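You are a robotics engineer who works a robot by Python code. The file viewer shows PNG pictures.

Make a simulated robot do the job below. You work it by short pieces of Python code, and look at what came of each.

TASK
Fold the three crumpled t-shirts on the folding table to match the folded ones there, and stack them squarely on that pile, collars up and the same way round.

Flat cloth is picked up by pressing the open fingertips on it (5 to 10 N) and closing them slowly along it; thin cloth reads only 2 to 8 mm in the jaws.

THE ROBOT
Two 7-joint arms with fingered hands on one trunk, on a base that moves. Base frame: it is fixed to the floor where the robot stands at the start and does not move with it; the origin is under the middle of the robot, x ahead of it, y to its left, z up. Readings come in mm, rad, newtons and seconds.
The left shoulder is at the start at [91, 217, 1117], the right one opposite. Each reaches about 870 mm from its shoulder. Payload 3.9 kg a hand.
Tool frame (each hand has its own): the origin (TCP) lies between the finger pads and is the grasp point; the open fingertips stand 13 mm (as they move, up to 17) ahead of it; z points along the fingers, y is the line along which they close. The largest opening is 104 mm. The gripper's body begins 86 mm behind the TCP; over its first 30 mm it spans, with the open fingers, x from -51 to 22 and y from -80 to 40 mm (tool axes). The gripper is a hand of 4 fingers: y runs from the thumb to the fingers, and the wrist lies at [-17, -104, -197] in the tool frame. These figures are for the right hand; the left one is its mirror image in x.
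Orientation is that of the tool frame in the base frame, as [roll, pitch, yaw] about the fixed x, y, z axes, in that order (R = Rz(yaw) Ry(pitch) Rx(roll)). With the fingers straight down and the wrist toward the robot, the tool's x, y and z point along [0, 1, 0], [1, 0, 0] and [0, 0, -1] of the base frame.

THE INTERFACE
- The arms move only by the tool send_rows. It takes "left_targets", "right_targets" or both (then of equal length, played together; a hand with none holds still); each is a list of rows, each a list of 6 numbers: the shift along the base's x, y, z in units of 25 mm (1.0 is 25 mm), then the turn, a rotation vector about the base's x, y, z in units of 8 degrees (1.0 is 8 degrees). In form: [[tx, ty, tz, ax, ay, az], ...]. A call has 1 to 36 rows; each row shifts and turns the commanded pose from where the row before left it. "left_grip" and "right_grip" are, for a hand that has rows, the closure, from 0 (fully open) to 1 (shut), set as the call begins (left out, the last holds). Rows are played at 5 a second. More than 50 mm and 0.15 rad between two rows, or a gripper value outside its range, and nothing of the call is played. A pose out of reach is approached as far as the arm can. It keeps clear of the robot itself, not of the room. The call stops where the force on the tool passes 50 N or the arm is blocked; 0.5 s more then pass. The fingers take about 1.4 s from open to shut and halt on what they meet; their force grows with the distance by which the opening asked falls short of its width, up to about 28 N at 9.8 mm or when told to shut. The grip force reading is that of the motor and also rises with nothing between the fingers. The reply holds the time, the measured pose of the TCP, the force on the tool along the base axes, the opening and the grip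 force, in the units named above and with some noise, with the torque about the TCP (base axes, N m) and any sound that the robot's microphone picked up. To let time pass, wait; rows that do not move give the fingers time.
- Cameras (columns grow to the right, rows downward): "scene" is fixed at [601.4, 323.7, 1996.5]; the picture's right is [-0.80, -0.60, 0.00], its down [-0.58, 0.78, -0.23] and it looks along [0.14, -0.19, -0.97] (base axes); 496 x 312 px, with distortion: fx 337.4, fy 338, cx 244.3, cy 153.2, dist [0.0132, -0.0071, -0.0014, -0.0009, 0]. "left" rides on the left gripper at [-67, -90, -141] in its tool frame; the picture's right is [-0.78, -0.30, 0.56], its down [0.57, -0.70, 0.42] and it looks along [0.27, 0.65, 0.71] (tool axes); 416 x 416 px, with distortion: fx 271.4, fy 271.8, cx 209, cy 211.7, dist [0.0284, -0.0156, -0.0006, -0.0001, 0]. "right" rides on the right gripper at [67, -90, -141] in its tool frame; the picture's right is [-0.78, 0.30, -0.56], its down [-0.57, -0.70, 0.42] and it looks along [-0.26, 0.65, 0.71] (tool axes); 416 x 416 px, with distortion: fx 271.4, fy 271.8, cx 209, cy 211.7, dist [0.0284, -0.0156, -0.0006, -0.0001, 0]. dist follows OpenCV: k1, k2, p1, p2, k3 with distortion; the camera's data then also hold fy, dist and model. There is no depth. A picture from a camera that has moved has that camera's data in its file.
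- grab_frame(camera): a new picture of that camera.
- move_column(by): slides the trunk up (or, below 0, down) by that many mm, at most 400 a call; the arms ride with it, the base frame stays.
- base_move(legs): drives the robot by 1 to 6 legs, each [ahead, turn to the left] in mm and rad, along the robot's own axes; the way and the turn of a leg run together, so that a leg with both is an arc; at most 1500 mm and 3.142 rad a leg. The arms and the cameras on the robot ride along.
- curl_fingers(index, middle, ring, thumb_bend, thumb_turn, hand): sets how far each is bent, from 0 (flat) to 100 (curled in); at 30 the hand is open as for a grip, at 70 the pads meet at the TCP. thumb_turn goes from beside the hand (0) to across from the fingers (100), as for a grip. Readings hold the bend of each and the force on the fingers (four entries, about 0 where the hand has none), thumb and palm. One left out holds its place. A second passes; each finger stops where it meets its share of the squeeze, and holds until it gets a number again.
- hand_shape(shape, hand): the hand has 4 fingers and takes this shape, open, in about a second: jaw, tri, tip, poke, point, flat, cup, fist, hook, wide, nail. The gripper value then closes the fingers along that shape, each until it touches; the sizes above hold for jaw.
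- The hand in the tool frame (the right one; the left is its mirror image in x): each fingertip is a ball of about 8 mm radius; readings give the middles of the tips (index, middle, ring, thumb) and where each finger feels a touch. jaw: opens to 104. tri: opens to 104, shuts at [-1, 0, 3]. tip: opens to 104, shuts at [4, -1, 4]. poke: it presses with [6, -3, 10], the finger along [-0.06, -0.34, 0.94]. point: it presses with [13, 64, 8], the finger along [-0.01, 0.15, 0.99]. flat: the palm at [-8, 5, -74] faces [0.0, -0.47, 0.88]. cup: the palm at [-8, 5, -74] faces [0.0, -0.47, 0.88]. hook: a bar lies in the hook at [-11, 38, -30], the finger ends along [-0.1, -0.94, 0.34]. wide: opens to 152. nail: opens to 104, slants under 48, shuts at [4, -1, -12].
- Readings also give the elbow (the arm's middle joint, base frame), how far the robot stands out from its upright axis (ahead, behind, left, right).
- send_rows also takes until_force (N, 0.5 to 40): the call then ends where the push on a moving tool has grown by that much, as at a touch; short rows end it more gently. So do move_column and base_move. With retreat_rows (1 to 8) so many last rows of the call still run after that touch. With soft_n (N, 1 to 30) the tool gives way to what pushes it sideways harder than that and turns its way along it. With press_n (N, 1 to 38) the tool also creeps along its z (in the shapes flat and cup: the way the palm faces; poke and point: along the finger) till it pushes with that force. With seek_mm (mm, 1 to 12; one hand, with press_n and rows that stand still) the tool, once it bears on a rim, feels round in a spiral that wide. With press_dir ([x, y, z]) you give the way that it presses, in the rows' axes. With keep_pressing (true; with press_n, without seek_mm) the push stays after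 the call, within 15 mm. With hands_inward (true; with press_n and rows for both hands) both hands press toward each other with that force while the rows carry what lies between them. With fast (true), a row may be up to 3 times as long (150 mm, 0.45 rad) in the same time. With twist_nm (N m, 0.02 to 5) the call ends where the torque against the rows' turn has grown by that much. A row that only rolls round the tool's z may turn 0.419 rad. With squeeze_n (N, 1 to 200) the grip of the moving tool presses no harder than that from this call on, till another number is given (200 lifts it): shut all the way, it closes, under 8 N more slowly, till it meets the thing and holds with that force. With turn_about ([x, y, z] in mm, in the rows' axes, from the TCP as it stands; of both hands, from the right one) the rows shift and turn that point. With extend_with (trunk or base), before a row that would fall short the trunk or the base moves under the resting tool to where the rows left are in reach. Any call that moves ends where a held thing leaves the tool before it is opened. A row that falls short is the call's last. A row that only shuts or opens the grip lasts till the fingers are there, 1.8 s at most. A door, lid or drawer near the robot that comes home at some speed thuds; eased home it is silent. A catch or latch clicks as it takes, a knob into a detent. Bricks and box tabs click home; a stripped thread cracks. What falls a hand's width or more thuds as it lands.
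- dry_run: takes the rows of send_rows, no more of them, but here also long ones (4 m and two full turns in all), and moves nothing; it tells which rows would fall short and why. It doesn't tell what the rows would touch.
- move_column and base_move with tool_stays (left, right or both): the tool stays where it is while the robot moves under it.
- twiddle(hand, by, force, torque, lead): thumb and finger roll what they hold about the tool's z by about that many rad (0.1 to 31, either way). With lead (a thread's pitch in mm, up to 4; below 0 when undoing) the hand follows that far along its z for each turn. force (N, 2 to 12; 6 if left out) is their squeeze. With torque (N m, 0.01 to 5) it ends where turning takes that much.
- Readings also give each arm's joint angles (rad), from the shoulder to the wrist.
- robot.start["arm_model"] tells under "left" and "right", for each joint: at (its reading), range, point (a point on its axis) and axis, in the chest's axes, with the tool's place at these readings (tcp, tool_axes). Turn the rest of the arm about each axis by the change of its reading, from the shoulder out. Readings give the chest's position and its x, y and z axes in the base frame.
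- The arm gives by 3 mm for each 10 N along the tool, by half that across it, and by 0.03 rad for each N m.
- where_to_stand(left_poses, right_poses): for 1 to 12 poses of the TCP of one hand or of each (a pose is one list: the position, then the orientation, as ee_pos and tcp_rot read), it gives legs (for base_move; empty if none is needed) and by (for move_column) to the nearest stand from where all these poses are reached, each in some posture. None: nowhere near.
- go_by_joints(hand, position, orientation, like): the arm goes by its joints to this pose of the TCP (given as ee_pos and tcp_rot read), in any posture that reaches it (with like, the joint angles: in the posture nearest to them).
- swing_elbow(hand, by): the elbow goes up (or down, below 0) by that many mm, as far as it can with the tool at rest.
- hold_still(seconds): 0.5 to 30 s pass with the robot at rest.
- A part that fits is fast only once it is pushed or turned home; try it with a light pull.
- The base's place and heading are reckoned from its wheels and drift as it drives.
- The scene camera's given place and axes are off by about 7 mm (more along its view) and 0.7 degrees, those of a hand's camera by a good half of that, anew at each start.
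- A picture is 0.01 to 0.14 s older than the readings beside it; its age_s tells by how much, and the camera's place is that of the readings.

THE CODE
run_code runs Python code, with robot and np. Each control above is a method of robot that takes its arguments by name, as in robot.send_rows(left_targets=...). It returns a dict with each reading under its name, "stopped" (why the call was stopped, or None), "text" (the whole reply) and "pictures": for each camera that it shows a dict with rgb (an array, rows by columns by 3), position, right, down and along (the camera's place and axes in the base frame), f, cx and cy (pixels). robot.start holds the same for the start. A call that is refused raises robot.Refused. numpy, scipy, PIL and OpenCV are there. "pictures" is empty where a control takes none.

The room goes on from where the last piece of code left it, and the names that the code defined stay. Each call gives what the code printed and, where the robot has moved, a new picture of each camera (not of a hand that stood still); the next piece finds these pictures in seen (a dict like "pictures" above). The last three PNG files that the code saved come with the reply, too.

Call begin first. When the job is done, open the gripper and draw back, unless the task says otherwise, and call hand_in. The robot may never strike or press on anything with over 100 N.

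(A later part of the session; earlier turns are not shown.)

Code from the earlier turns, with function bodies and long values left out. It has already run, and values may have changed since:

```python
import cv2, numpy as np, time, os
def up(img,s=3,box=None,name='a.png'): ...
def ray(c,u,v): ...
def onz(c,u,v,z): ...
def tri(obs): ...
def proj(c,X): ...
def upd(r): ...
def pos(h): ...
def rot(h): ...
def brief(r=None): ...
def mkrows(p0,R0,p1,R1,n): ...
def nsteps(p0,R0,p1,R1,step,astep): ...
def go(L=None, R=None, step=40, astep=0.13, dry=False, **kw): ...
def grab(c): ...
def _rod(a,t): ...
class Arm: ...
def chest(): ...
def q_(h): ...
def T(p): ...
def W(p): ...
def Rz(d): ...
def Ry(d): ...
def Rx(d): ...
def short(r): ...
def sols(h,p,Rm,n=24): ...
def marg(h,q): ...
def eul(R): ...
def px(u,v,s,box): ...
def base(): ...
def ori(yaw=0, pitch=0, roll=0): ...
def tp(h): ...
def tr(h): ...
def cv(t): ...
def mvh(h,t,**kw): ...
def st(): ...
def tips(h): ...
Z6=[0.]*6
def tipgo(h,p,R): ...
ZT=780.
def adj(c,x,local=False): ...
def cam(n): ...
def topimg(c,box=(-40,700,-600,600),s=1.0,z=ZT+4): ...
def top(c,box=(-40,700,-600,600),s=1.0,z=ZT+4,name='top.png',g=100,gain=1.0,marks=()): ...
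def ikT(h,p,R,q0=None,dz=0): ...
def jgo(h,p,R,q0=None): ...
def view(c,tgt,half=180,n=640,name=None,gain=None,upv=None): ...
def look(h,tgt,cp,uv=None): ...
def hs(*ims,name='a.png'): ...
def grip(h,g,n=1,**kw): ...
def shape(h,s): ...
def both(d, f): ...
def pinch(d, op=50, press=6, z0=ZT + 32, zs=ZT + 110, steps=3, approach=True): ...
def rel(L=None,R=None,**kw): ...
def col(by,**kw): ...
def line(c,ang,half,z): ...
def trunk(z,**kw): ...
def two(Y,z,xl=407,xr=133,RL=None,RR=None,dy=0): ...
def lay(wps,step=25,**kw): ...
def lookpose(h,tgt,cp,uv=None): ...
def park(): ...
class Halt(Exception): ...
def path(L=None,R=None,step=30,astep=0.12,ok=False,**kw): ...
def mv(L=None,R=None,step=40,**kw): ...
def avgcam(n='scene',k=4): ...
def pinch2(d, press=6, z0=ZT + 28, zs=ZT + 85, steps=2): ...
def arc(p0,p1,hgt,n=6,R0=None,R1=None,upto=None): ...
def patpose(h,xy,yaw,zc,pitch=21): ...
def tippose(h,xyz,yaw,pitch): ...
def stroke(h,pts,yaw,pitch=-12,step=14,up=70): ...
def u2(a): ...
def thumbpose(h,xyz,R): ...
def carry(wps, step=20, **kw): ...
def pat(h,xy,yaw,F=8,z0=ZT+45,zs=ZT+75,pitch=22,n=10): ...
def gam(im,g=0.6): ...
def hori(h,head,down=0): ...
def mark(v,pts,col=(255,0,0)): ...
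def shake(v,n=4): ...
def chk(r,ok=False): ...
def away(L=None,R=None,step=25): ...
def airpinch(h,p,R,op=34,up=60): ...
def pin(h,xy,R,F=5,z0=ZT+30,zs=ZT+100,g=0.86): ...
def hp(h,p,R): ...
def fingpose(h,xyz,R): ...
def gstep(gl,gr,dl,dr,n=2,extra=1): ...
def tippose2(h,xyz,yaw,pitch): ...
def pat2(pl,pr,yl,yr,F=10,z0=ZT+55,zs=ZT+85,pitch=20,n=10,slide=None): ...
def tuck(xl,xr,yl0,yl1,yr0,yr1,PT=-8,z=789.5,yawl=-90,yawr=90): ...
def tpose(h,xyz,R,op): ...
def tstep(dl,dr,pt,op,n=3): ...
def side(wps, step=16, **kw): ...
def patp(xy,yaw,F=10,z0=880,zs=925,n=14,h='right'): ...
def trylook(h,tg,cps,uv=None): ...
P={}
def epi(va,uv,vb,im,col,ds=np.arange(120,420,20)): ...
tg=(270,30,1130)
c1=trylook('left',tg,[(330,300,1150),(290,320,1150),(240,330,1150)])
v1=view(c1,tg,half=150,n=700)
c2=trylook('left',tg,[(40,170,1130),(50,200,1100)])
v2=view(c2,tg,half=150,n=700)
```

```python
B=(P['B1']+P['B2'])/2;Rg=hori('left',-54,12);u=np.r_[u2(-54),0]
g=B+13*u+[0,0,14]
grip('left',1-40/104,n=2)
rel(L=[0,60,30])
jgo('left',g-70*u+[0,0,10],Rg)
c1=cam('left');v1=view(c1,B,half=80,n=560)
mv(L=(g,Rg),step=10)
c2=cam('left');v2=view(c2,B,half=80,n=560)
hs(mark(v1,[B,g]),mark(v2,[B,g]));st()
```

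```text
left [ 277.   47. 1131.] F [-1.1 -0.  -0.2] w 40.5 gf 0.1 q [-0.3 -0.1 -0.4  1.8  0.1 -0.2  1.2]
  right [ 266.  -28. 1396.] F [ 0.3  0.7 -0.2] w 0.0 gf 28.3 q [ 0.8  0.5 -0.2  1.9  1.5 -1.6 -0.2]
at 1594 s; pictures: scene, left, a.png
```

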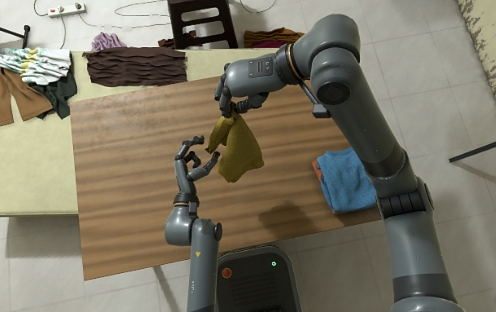

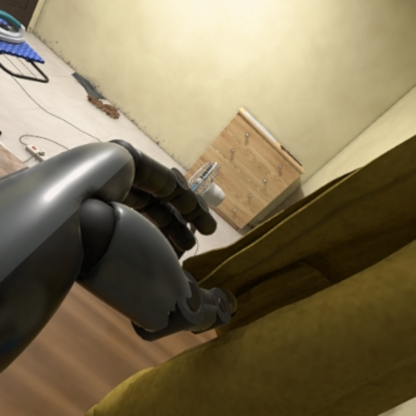

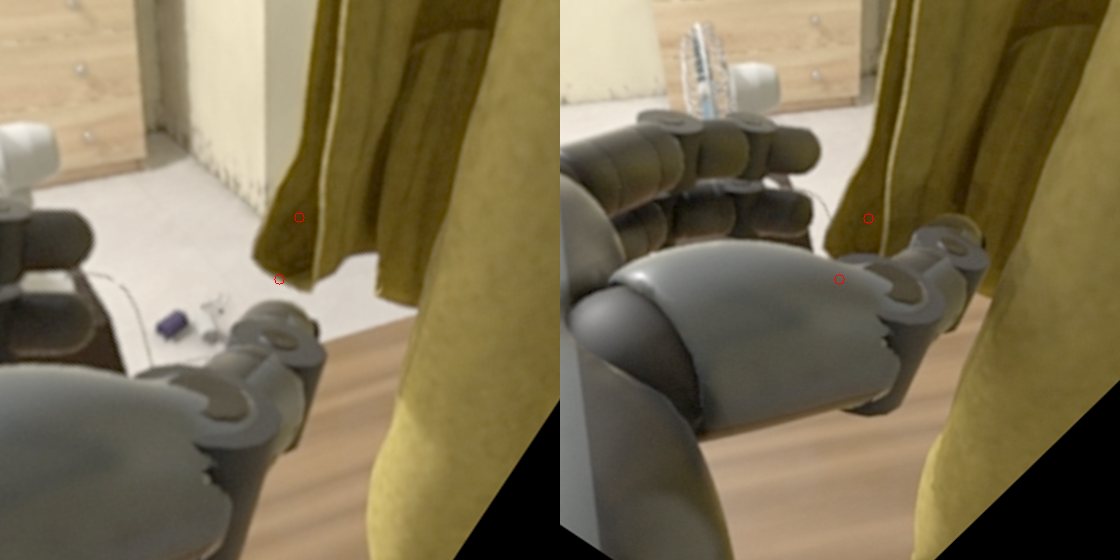

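```python
rel(L=5*u+[0,0,-2])
grip('left',.82,n=2);grip('left',1,n=5);st()
rel(L=[10,50,50],step=15)
c2=cam('left');v2=view(c2,tp('left'),half=80,n=560);hs(gam(v2['rgb']));st()
```

```text
left [ 280.   41. 1127.] F [ 0.4  0.1 -0.8] w 2.0 gf 28.3 q [-0.3 -0.1 -0.4  1.8  0.1 -0.2  1.1]
  right [ 266.  -28. 1396.] F [-0.6  0.2  0. ] w 0.0 gf 27.6 q [ 0.8  0.5 -0.2  1.9  1.5 -1.6 -0.2]
  left [ 290.   94. 1178.] F [-0.6 -0.3 -0.2] w 1.0 gf 27.7 q [-0.3  0.1 -0.4  2.  -0.  -0.3  1.4]
  right [ 266.  -29. 1396.] F [-0.2 -0.1 -0.8] w 0.0 gf 27.8 q [ 0.8  0.5 -0.2  1.9  1.5 -1.6 -0.2]
at 1600 s; pictures: scene, left, a.png
```

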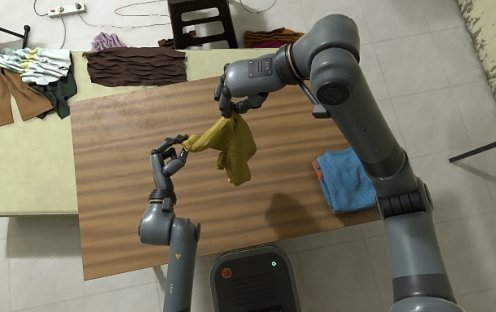

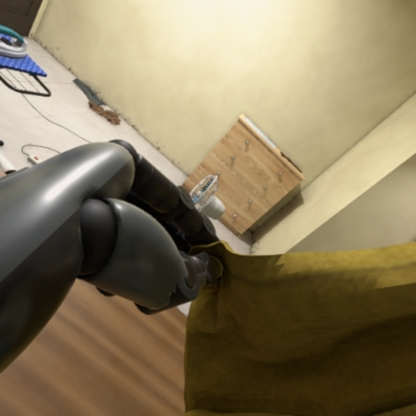

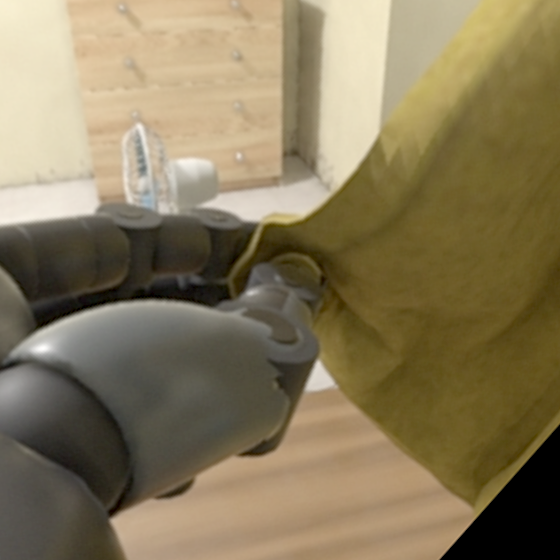

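```python
Lw=[([330,130,1260],hori('left',-60,45)),([385,50,1320],ori(-20,20,-20)),([405,-70,1320],ori(-50,28,-5)),([407,-185,1310],ori(-62,30))]
Rw=[([245,-70,1370],ori(75,12,8)),([200,-130,1335],ori(72,8,5)),([150,-160,1320],ori(70,3)),([135,-185,1310],ori(70))]
print([round(np.linalg.norm(np.array(a[0])-b[0])) for a,b in zip(Lw,Rw)])
r=path(L=Lw,R=Rw,step=25,astep=.13,dry=True);print(r['text'][:500])
```

```text
[244, 259, 270, 272]
23 ['every row is in reach']
every row is in reach
left fingertips at the last pose, as now bent (base frame): [[743.0, -61.0, 1311.0], [761.0, -62.0, 1311.0], [789.0, -27.0, 1363.0], [753.0, -51.0, 1307.0]]
right fingertips at the last pose, as now bent (base frame): [[555.0, 141.0, 1304.0], [557.0, 121.0, 1308.0], [561.0, 101.0, 1373.0], [548.0, 128.0, 1308.0]]
at 1604 s; pictures: scene
```

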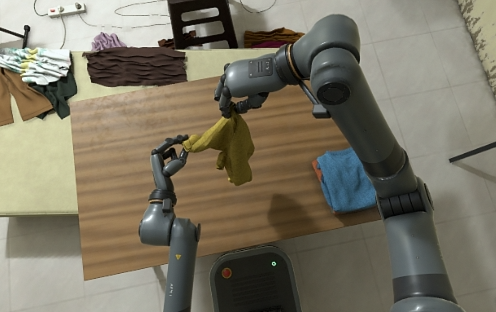

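```python
path(L=Lw[:2],R=Rw[:2],step=18,astep=.1);st()
path(L=Lw[2:],R=Rw[2:],step=18,astep=.1)
upd(robot.hold_still(seconds=1.0));st()
c=avgcam('scene',3);vs=view(c,(270,-185,1080),half=260,n=800);hs(gam(vs['rgb']))
```

```text
left [ 384.   48. 1320.] F [-0.4 -0.2 -0.3] w 0.7 gf 27.8 q [ 0.6  0.7 -0.5  1.9  0.8 -1.   0.6]
  right [ 197. -130. 1334.] F [ 0.6  0.1 -0.9] w 0.0 gf 27.9 q [ 0.4  0.7 -0.1  2.2  1.5 -1.7 -0.3]
  left [ 407. -184. 1309.] F [-0.7 -0.4 -1.1] w 0.1 gf 28.2 q [ 1.1  0.3 -0.8  1.3  1.1 -0.7 -0.1]
  right [ 138. -184. 1309.] F [ 1.7 -1.  -0.1] w 0.0 gf 28.1 q [ 0.2  0.8  0.1  2.5  1.5 -1.7 -0.3]
at 1612 s; pictures: scene, right, left, a.png
```

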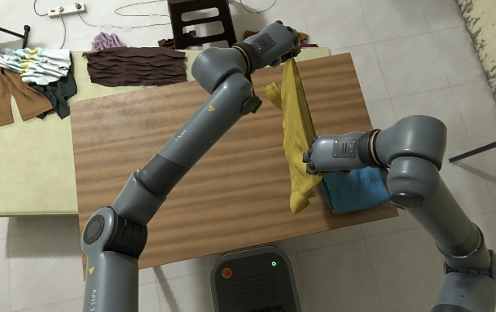

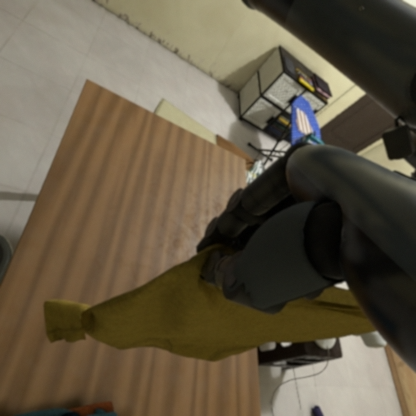

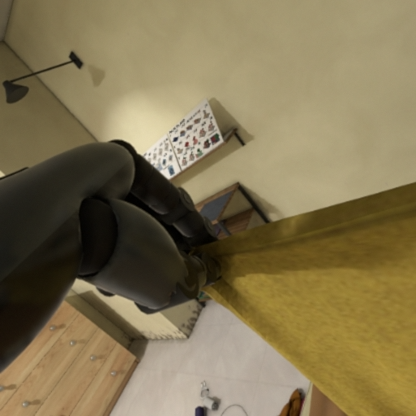

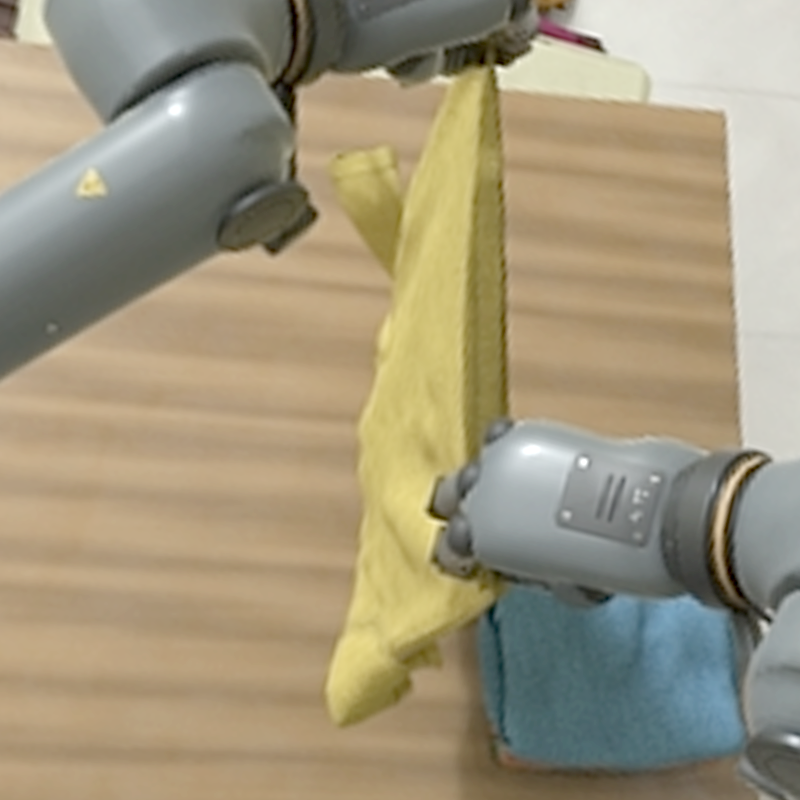

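```python
lay([(-203,1270,406,137,ori(-62,30),ori(70))],step=15)
upd(robot.hold_still(seconds=0.8))
lay([(-205,1238,406,137,ori(-62,30),ori(70))],step=15)
lay([(-165,1190,406,137),(-20,1070,406,137,ori(-60,22),ori(62))])
trunk(1310,tool_stays='both')
lay([(120,910,406,137)])
trunk(1200,tool_stays='both')
lay([(195,825,406,137),(218,802,406,137)],step=18)
st()
c=avgcam('scene',3);top(c,box=(-20,620,-350,330),s=1.4,g=50,name='top2.png',gain=1.1);
```

```text
left [404. 217. 801.] F [-0.3 -1.  -0.6] w 0.1 gf 28.4 q [ 0.6  0.7 -0.5  1.1  1.9 -0.9 -1.2]
  right [138. 220. 801.] F [ 0.  -0.9  0.1] w 0.0 gf 28.2 q [ 0.6  0.1 -1.2  1.6  0.4 -1.1  0.4]
at 1630 s; pictures: scene, right, left, top2.png
```

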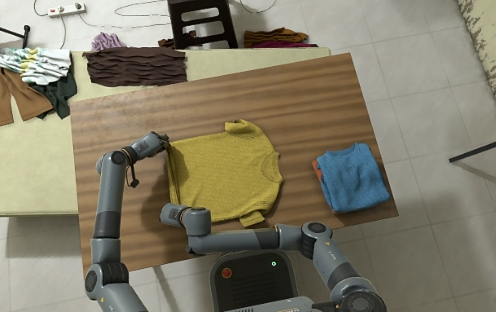

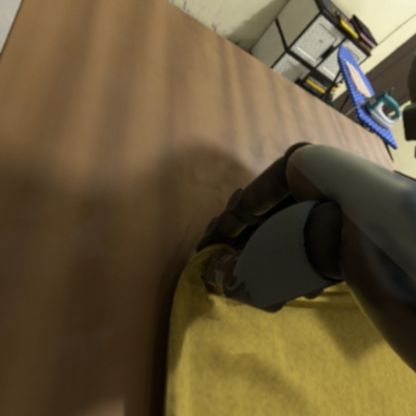

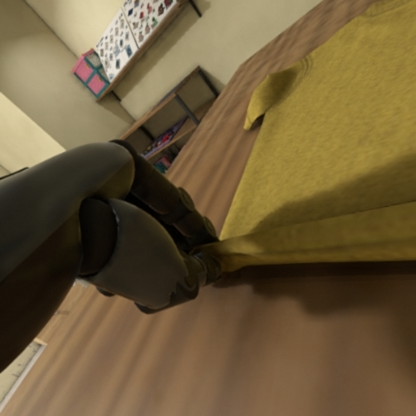

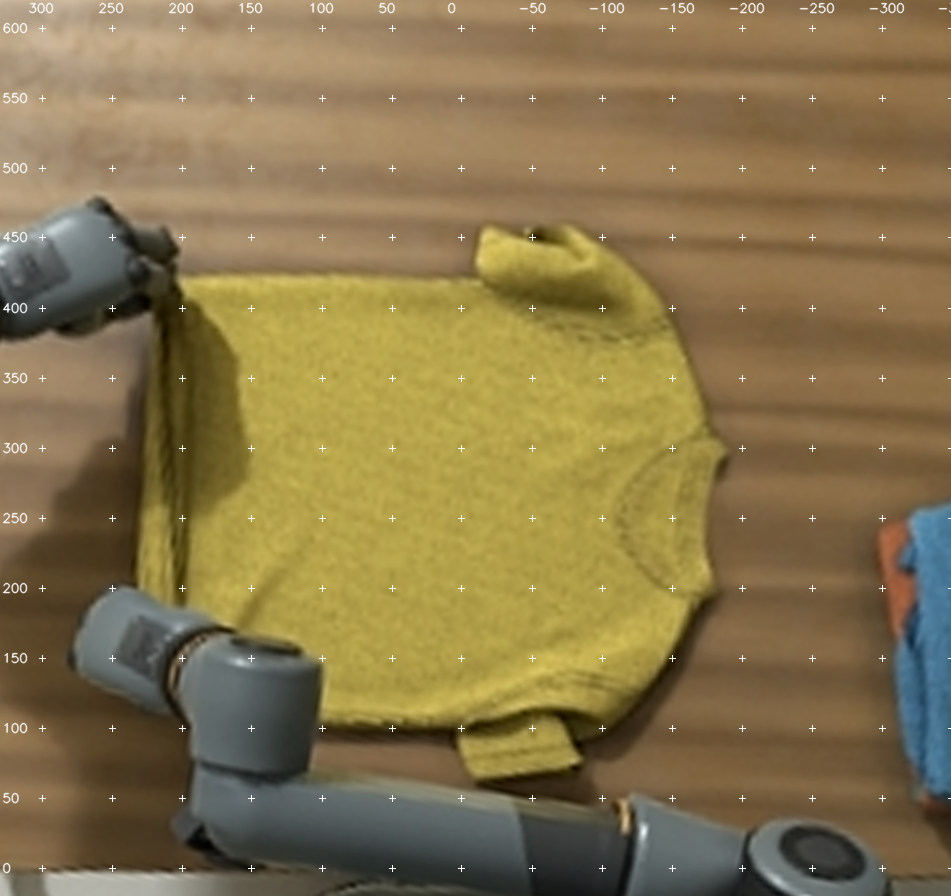

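```python
rel(L=[0,6,-5],R=[0,4,-5])
grip('both',.72,n=3)
away(L=[8,22,4],R=[-6,20,4],step=10)
away(L=[5,10,50],R=[-5,5,50],step=15)
hs(gam(cam('left')['rgb']),gam(cam('right')['rgb']));st()
```

```text
left [419. 254. 851.] F [-0.2 -0.1 -0.7] w 28.5 gf 0.1 q [ 0.7  0.8 -0.5  1.1  1.9 -1.  -1.2]
  right [126. 248. 851.] F [0.4 0.3 0.4] w 32.1 gf 0.0 q [ 0.7  0.  -1.2  1.6  0.4 -1.2  0.4]
at 1635 s; pictures: scene, right, left, a.png
```

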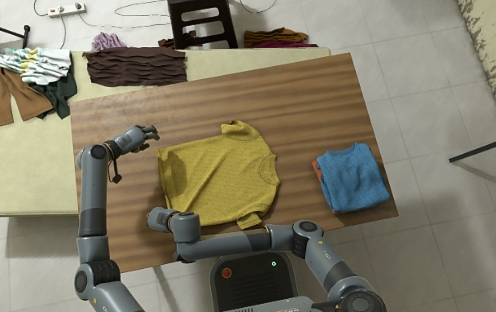

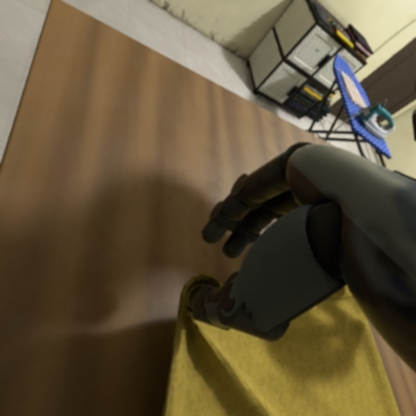

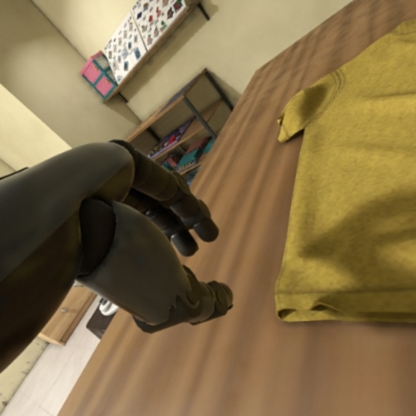

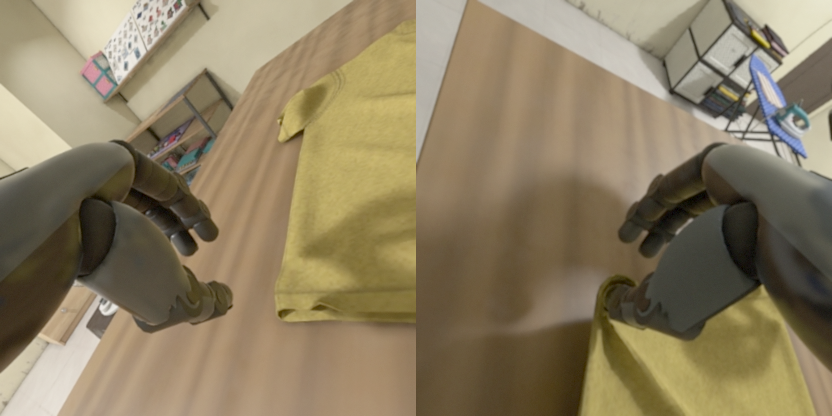

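```python
rel(R=[0,-8,-38],step=15)
print(ikT('left',(205,205,800),ori(-105,0)))
mv(L=([260,260,890],ori(-105,0)))
pin('left',(205,205),ori(-105,0),F=8,z0=ZT+22,zs=ZT+80)
c1=cam('right')
away(R=[-25,-8,35],step=10)
c2=cam('right')
away(R=[-20,0,35],step=10)
c3=cam('right')
hs(gam(c1['rgb']),gam(c2['rgb']),gam(c3['rgb']));st()
```

```text
(array([ 0.3881234 ,  0.96702058, -0.57167373,  1.78396233,  1.63207061,
       -1.34954733, -1.27947302]), np.float64(0.09143895728451848))
pin [203. 207. 794.]
  left [203. 207. 795.] F [-4.4 -0.7  8.5] w 10.5 gf 0.9 q [ 0.5  1.  -0.7  1.8  1.7 -1.3 -1.3]
  right [ 83. 231. 881.] F [ 4.7 -0.4 -4.5] w 29.4 gf 0.1 q [ 0.6  0.  -1.2  1.8  0.3 -1.3  0.5]
at 1647 s; pictures: scene, right, left, a.png
```

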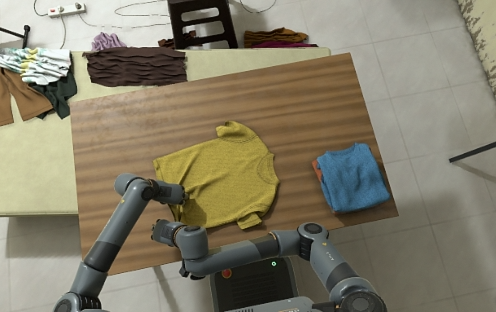

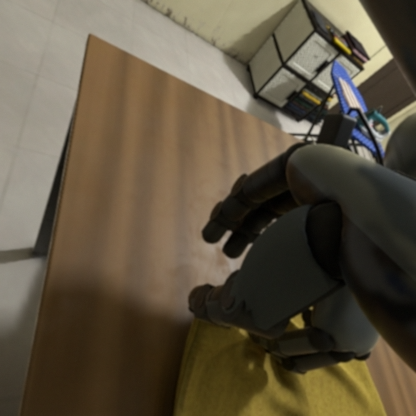

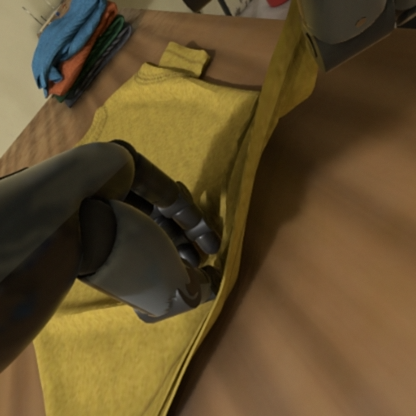

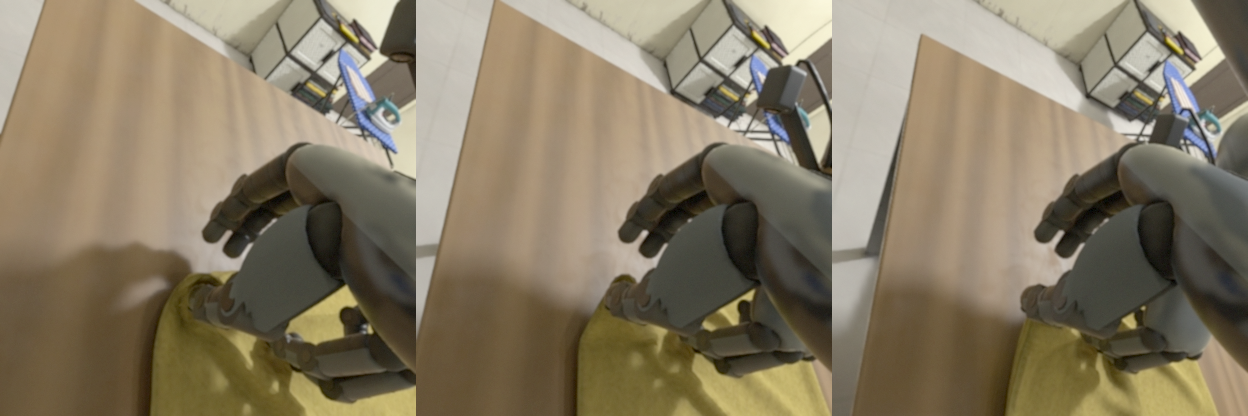

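```python
r=upd(robot.send_rows(left_targets=[Z6]*4,press_n=15,keep_pressing=True));print(r['left_ft_force'],r['right_ft_force'])
r=grip('right',.55,n=2);print(r['left_ft_force'],r['right_ft_force'])
for k in range(3):
    away(R=[-6,2,6],step=8);r=upd(robot.hold_still(seconds=0.5));print(r['left_ft_force'],r['right_ft_force'])
    if np.linalg.norm(r['right_ft_force'])<1.5: break
hs(gam(cam('left')['rgb']),gam(cam('right')['rgb']));st()
```

```text
[-1.7, 1.1, 14.7] [-0.1, 1.3, 0.1]
[-1.6, 2.3, 14.4] [0.6, -0.5, 0.2]
[-1.7, 1.2, 13.9] [-0.1, 0.3, -0.6]
  left [203. 207. 793.] F [-2.1 -0.2 13.9] w 10.8 gf 1.4 q [ 0.5  1.  -0.7  1.8  1.7 -1.3 -1.3]
  right [ 76. 233. 888.] F [-0.3  0.2 -0.6] w 45.8 gf 0.1 q [ 0.6  0.  -1.2  1.9  0.3 -1.3  0.5]
at 1651 s; pictures: scene, right, a.png
```

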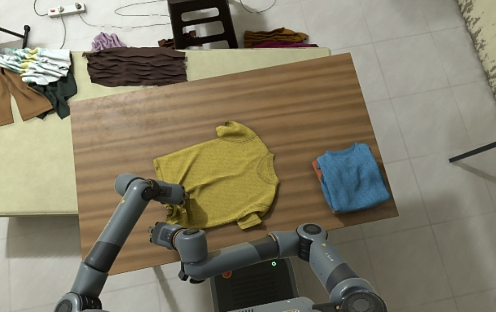

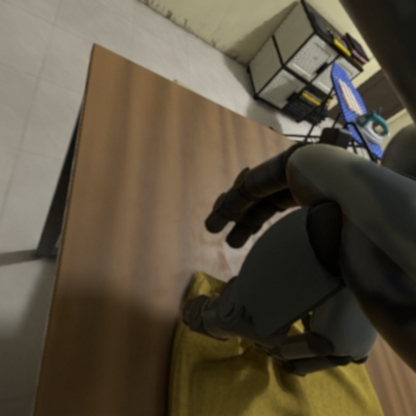

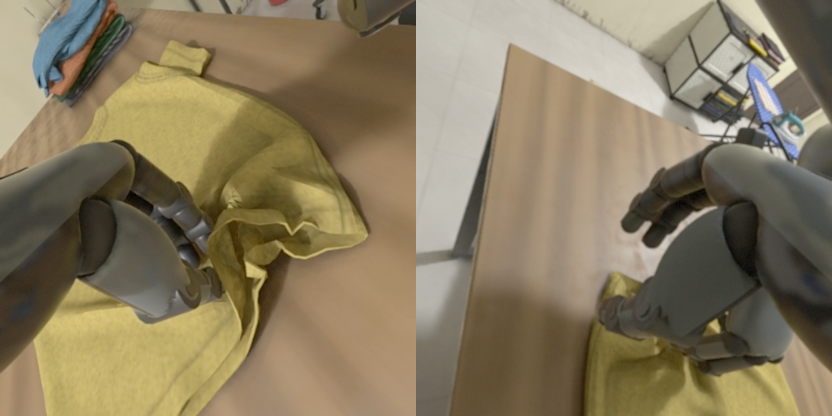

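```python
away(R=[20,-60,80])
mv(R=([200,-330,1020],ori(60,10)))
away(L=[0,0,50],step=15)
c1=cam('left')
mv(L=([260,380,960],ori(-70,10)))
c=avgcam('scene',4);top(c,box=(-20,560,-260,330),s=1.6,g=50,name='top2.png',gain=1.1);hs(gam(c1['rgb']));st()
```

```text
left [263. 379. 961.] F [0.  0.3 0. ] w 12.0 gf 0.1 q [ 0.3  1.4 -0.2  1.6  2.2 -1.2 -1.1]
  right [ 202. -327. 1020.] F [ 0.7  0.8 -0.6] w 46.1 gf 0.1 q [ 0.1  0.9  0.3  2.1  1.6 -1.6 -0.6]
at 1658 s; pictures: scene, right, left, top2.png, a.png
```

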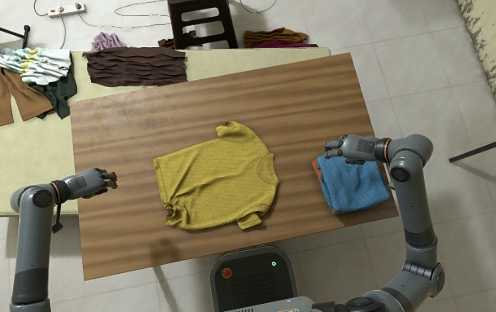

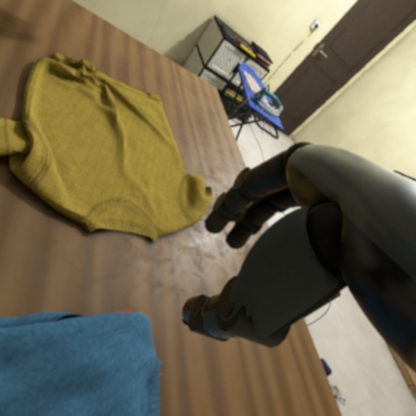

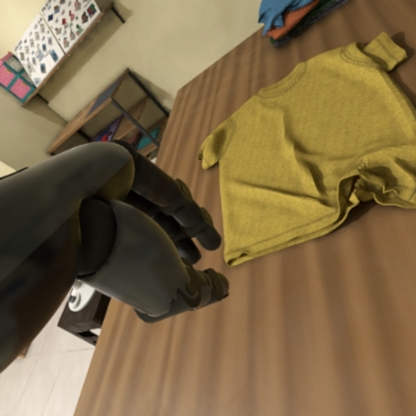

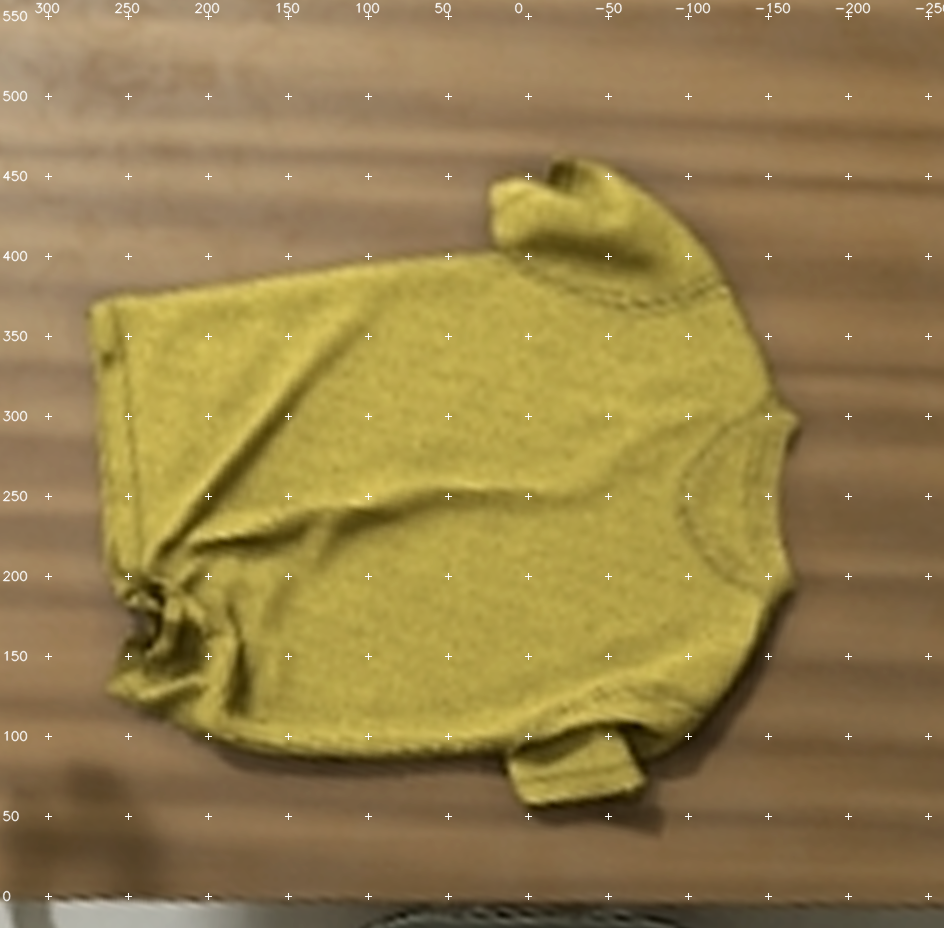

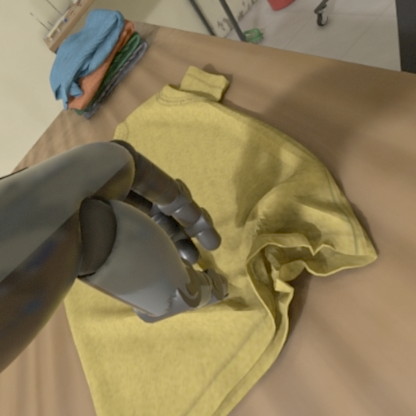

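```python
trunk(1250,tool_stays='both')
mv(R=([170,0,950],ori(35,0)),L=([340,300,920],ori(-30,0)))
pinch2({'left':dict(p=(366,252),R=ori(-25,0),op=28,sh=(-7,0)),'right':dict(p=(126,238),R=ori(20,0),op=28,sh=(6,0))},z0=ZT+26,zs=ZT+80)
rel(L=[0,0,40],R=[0,0,40],step=15);st()
hs(gam(cam('left')['rgb']),gam(cam('right')['rgb']))
```

```text
pressed {'left': [366.0, 252.0, 793.0], 'right': [122.0, 237.0, 793.0]}
shut {'left': ([360.0, 250.0, 793.0], 2.0, 28.3), 'right': ([128.0, 239.0, 793.0], 3.3, 28.4)}
  left [360. 250. 828.] F [ 0.4 -0.  -0.2] w 0.6 gf 28.0 q [ 0.5  1.  -0.8  1.6  0.9 -0.7  0.3]
  right [129. 236. 829.] F [-0.1  0.1  0.6] w 1.0 gf 28.0 q [ 0.9 -0.  -1.6  1.5  0.2 -1.3  1.5]
at 1673 s; pictures: scene, right, left, a.png
```

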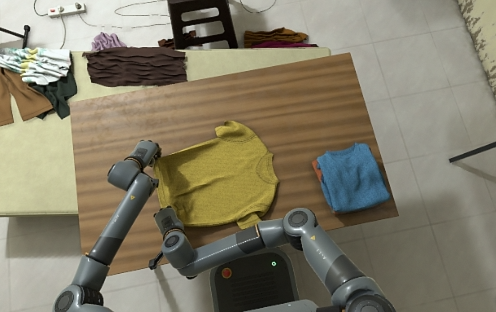

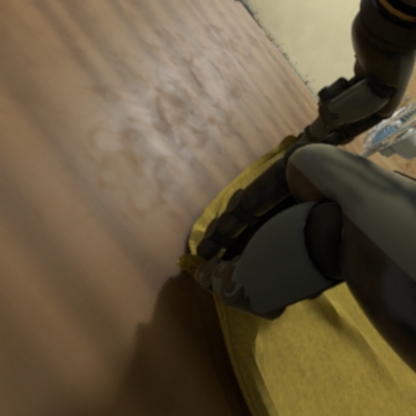

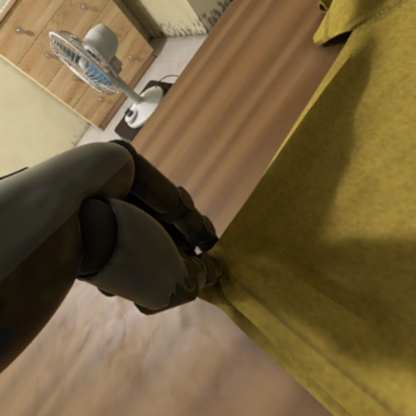

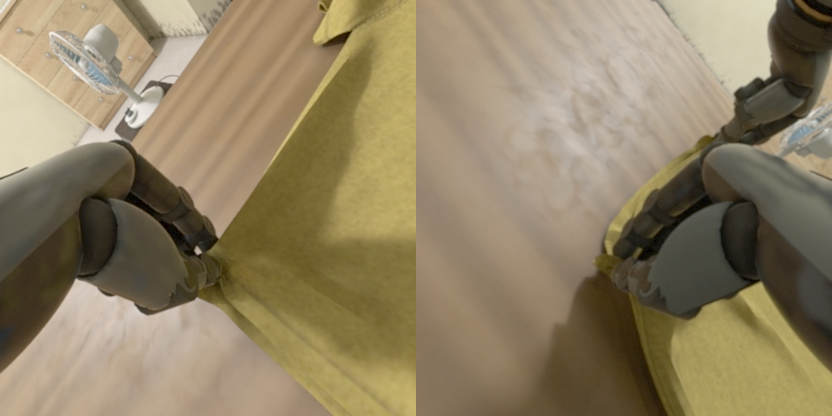

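```python
lay([(215,890,385,122),(150,980,398,126,ori(-35,10),ori(30,0)),(60,1080,402,128)],step=20);st()
lay([(140,985,404,130),(205,880,404,130),(240,820,402,128),(256,800,400,126,ori(-25,0),ori(20,0))],step=20);st()
c=avgcam('scene',3);top(c,box=(-20,560,-260,330),s=1.6,g=50,name='top2.png',gain=1.1);
```

```text
left [ 401.   60. 1079.] F [-0.2  0.1 -0.6] w 0.1 gf 27.9 q [ 0.9  0.8 -0.8  1.8  0.9 -1.1  0.4]
  right [ 129.   62. 1081.] F [-0.1 -0.1 -0.5] w 0.0 gf 27.6 q [ 1.   0.6 -1.   2.4  0.7 -1.7  1.2]
  left [399. 257. 800.] F [-0.1  0.2 -0.4] w 0.1 gf 28.3 q [ 0.6  0.8 -0.8  1.3  1.  -0.7  0.1]
  right [125. 254. 800.] F [-0.6  1.1  0.2] w 0.0 gf 28.5 q [ 0.9 -0.1 -1.6  1.3  0.2 -1.2  1.6]
at 1686 s; pictures: scene, right, left, top2.png
```

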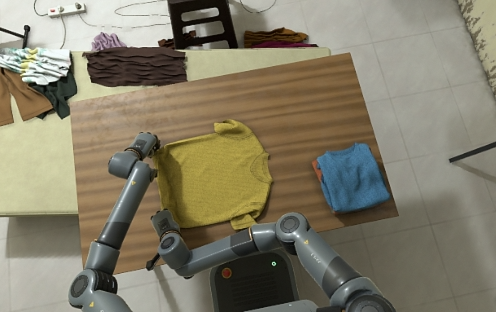

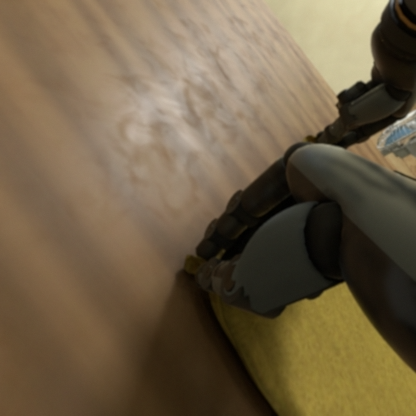

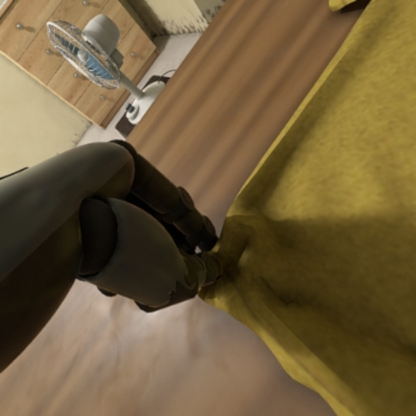

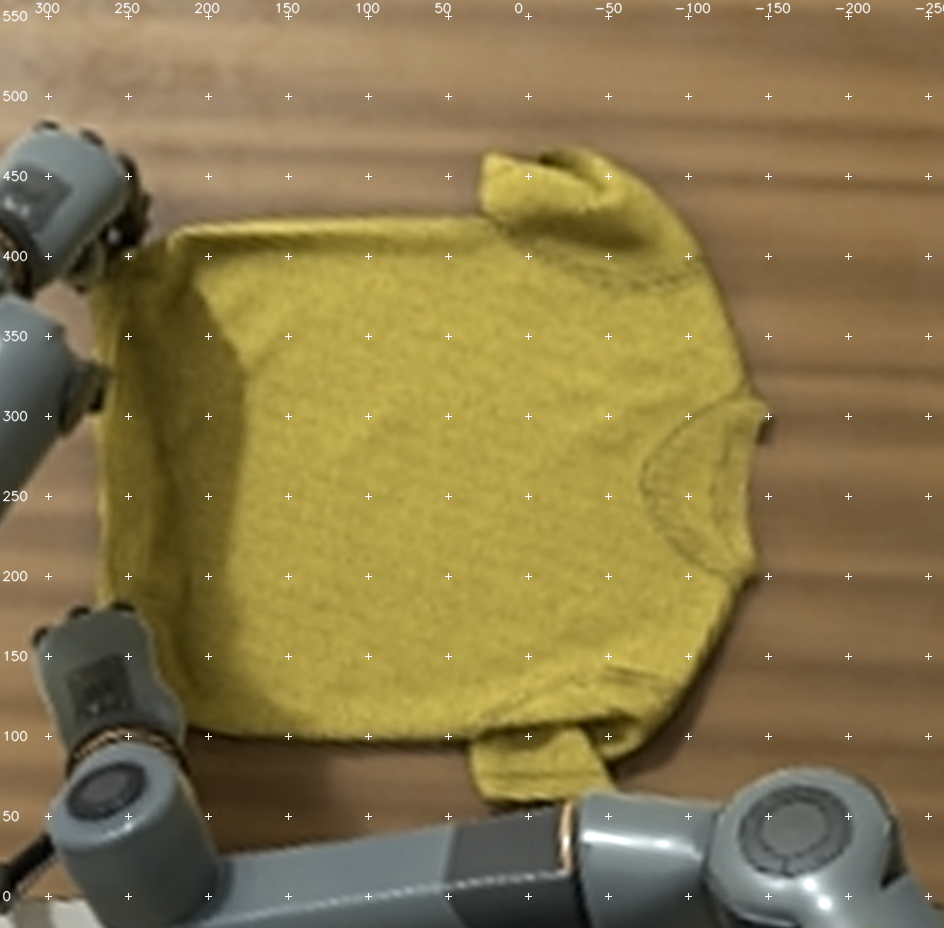

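```python
rel(L=[10,8,-2],R=[-10,8,-2],step=6);st()
grip('both',.74,n=3)
away(L=[10,12,3],R=[-10,12,3],step=8)
away(L=[5,10,45],R=[-5,5,45],step=15)
hs(gam(cam('left')['rgb']),gam(cam('right')['rgb']));st()
```

```text
left [408. 264. 798.] F [0.1 0.3 0.5] w 0.1 gf 28.0 q [ 0.6  0.8 -0.8  1.3  1.  -0.7  0. ]
  right [115. 264. 799.] F [1.  0.1 0.1] w 0.0 gf 27.8 q [ 1.  -0.1 -1.7  1.3  0.3 -1.2  1.6]
  left [424. 286. 847.] F [ 0.7 -0.3  0.1] w 27.7 gf 0.1 q [ 0.7  0.9 -0.8  1.3  1.1 -0.7  0. ]
  right [100. 280. 846.] F [ 0.3  0.1 -0.2] w 28.5 gf 0.1 q [ 1.1 -0.1 -1.7  1.4  0.4 -1.3  1.7]
at 1693 s; pictures: scene, right, left, a.png
```

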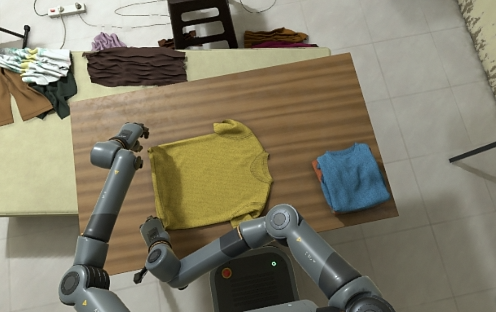

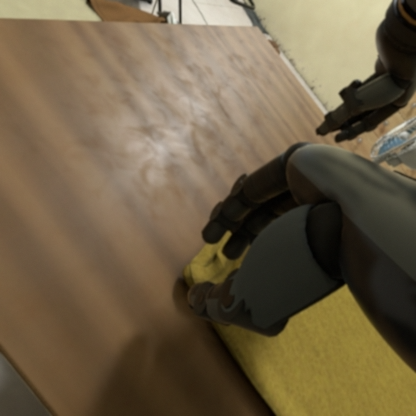

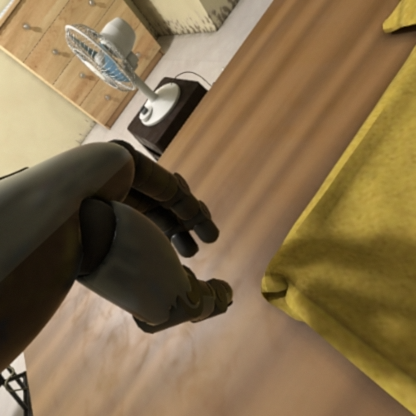

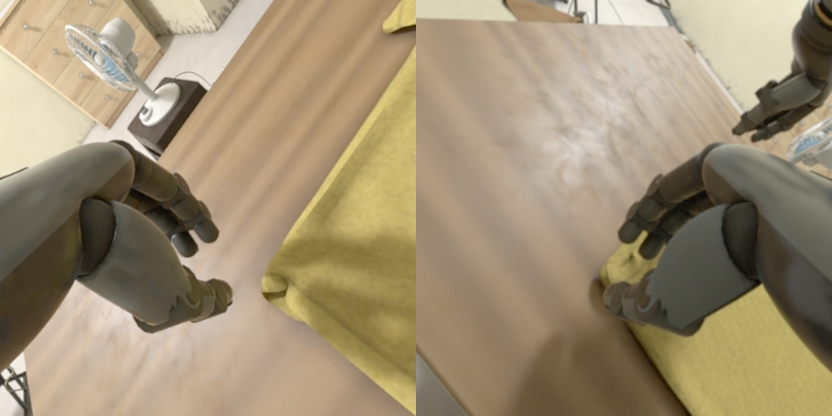

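```python
away(R=[0,0,25],step=12);c1=cam('right');v1=view(c1,(115,272,790),half=60,n=400);hs(gam(c1['rgb']),mark(v1,[(112,272,785)]))
```

```text
at 1694 s; pictures: scene, right, a.png
```

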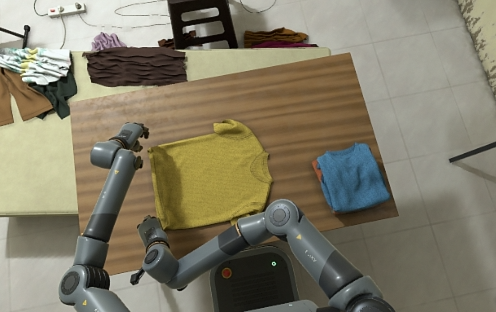

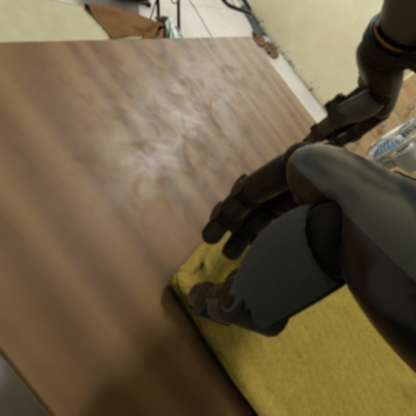

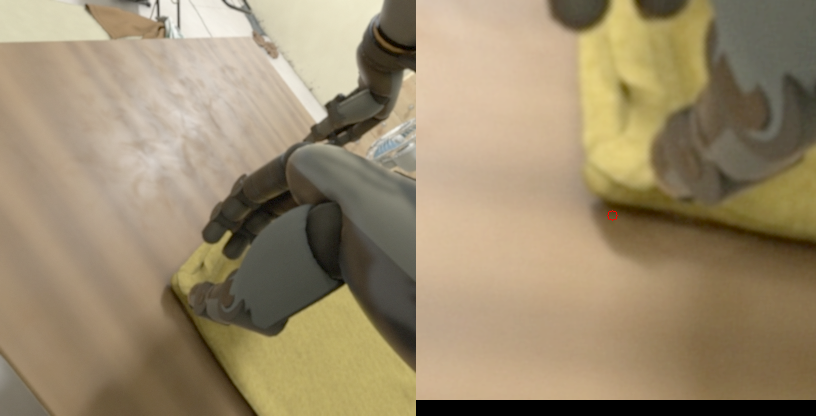

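```python
away(R=[0,0,30],step=15)
mv(R=([150,60,980],ori(30,0)),L=([330,380,930],ori(-50,10)))
mv(R=([200,-330,1020],ori(60,10)))
c=avgcam('scene',5);top(c,box=(-20,560,-220,340),s=1.7,g=50,name='top2.png',gain=1.1)
c1=cam('right');hs(gam(view(c1,(260,-20,790),half=240,n=800)['rgb']));st()
```

```text
left [331. 378. 930.] F [-0.3 -0.7  0.3] w 27.6 gf 0.0 q [ 0.4  1.2 -0.4  1.5  1.9 -0.9 -0.9]
  right [ 201. -331. 1019.] F [ 1.  -0.6  0.1] w 28.6 gf 0.2 q [ 1.5  1.9 -1.8  2.   2.5 -0.7 -1.2]
at 1700 s; pictures: scene, right, left, top2.png, a.png
```

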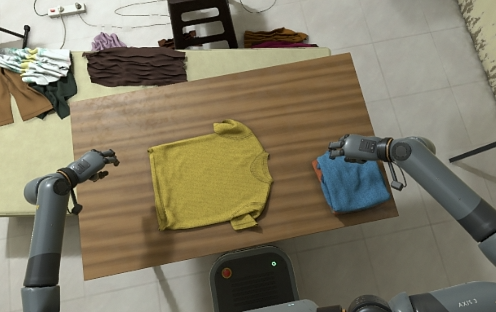

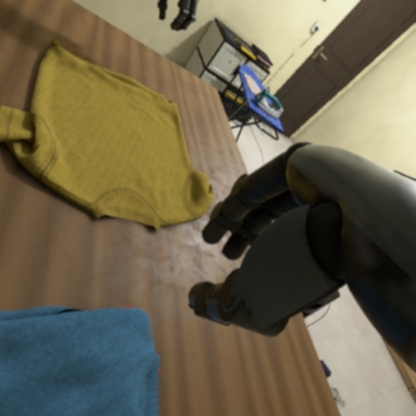

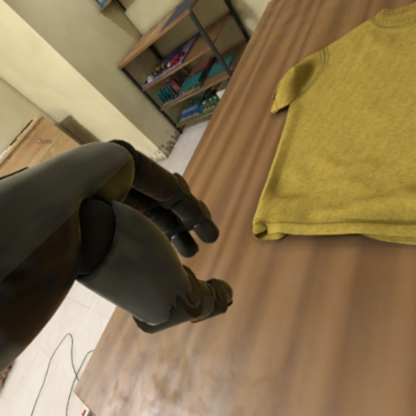

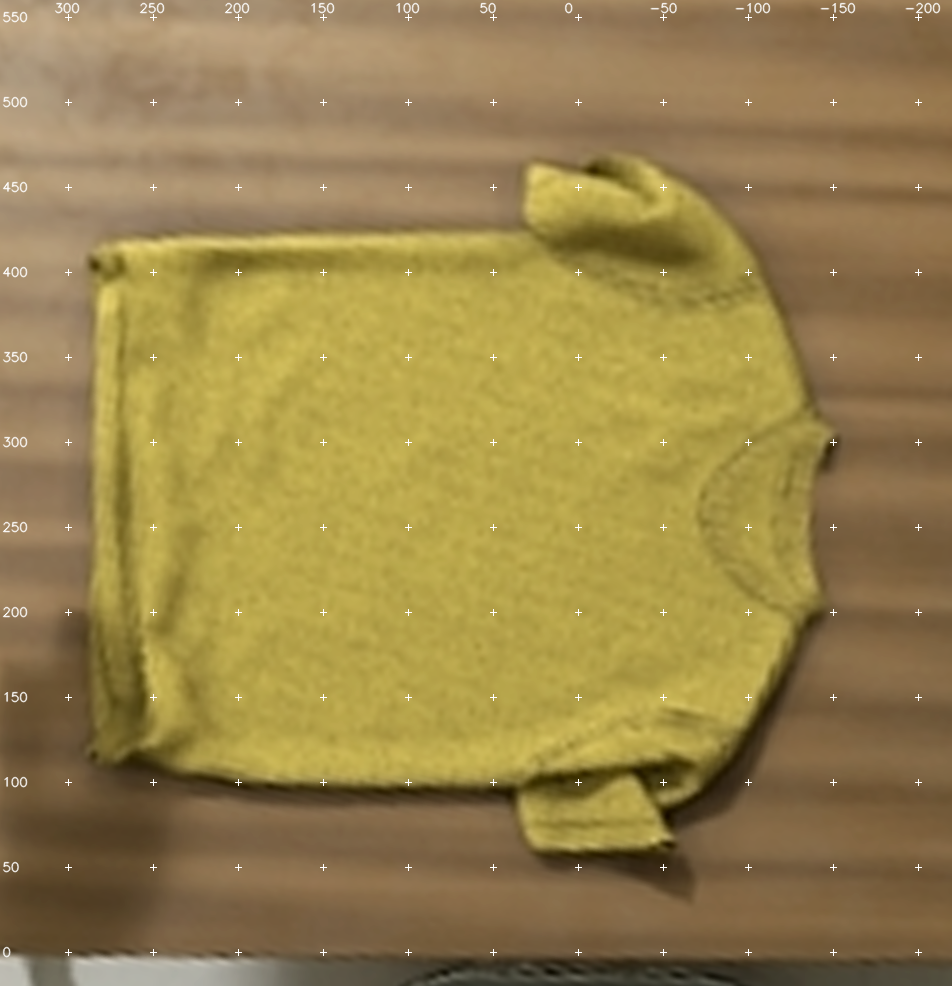

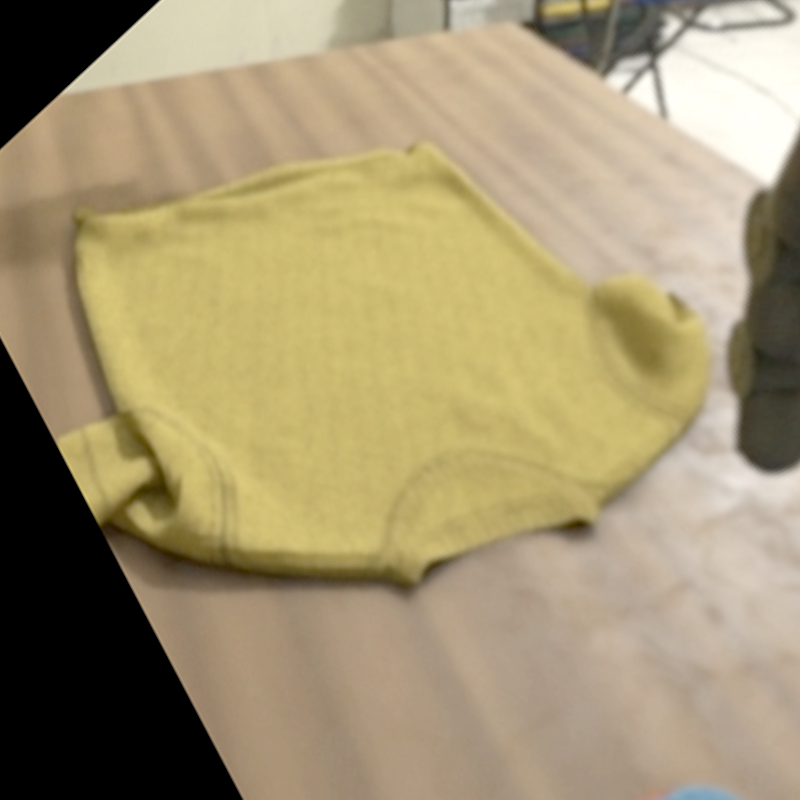

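```python
jgo('right',(200,-300,1020),ori(50,10))
c1=trylook('left',(440,-10,795),[(450,200,960),(420,200,970)]);v1=view(c1,(440,-15,795),half=100,n=600)
c2=trylook('right',(90,-20,795),[(30,-200,960),(60,-220,980)]);v2=view(c2,(90,-20,795),half=100,n=600)
hs(gam(v1['rgb']),gam(v2['rgb']));st()
```

```text
cam at (450, 200, 960)
cam at (30, -200, 960)
  left [377. 125. 884.] F [ 0.4 -0.2 -0.3] w 27.6 gf 0.0 q [ 0.9  0.4 -0.5  0.7  1.5 -1.5  0.9]
  right [ 115. -163.  896.] F [ 0.8 -0.1 -0.3] w 28.6 gf 0.1 q [ 0.1  1.3 -0.6  2.4  1.1 -0.9  0. ]
at 1708 s; pictures: scene, right, left, a.png
```

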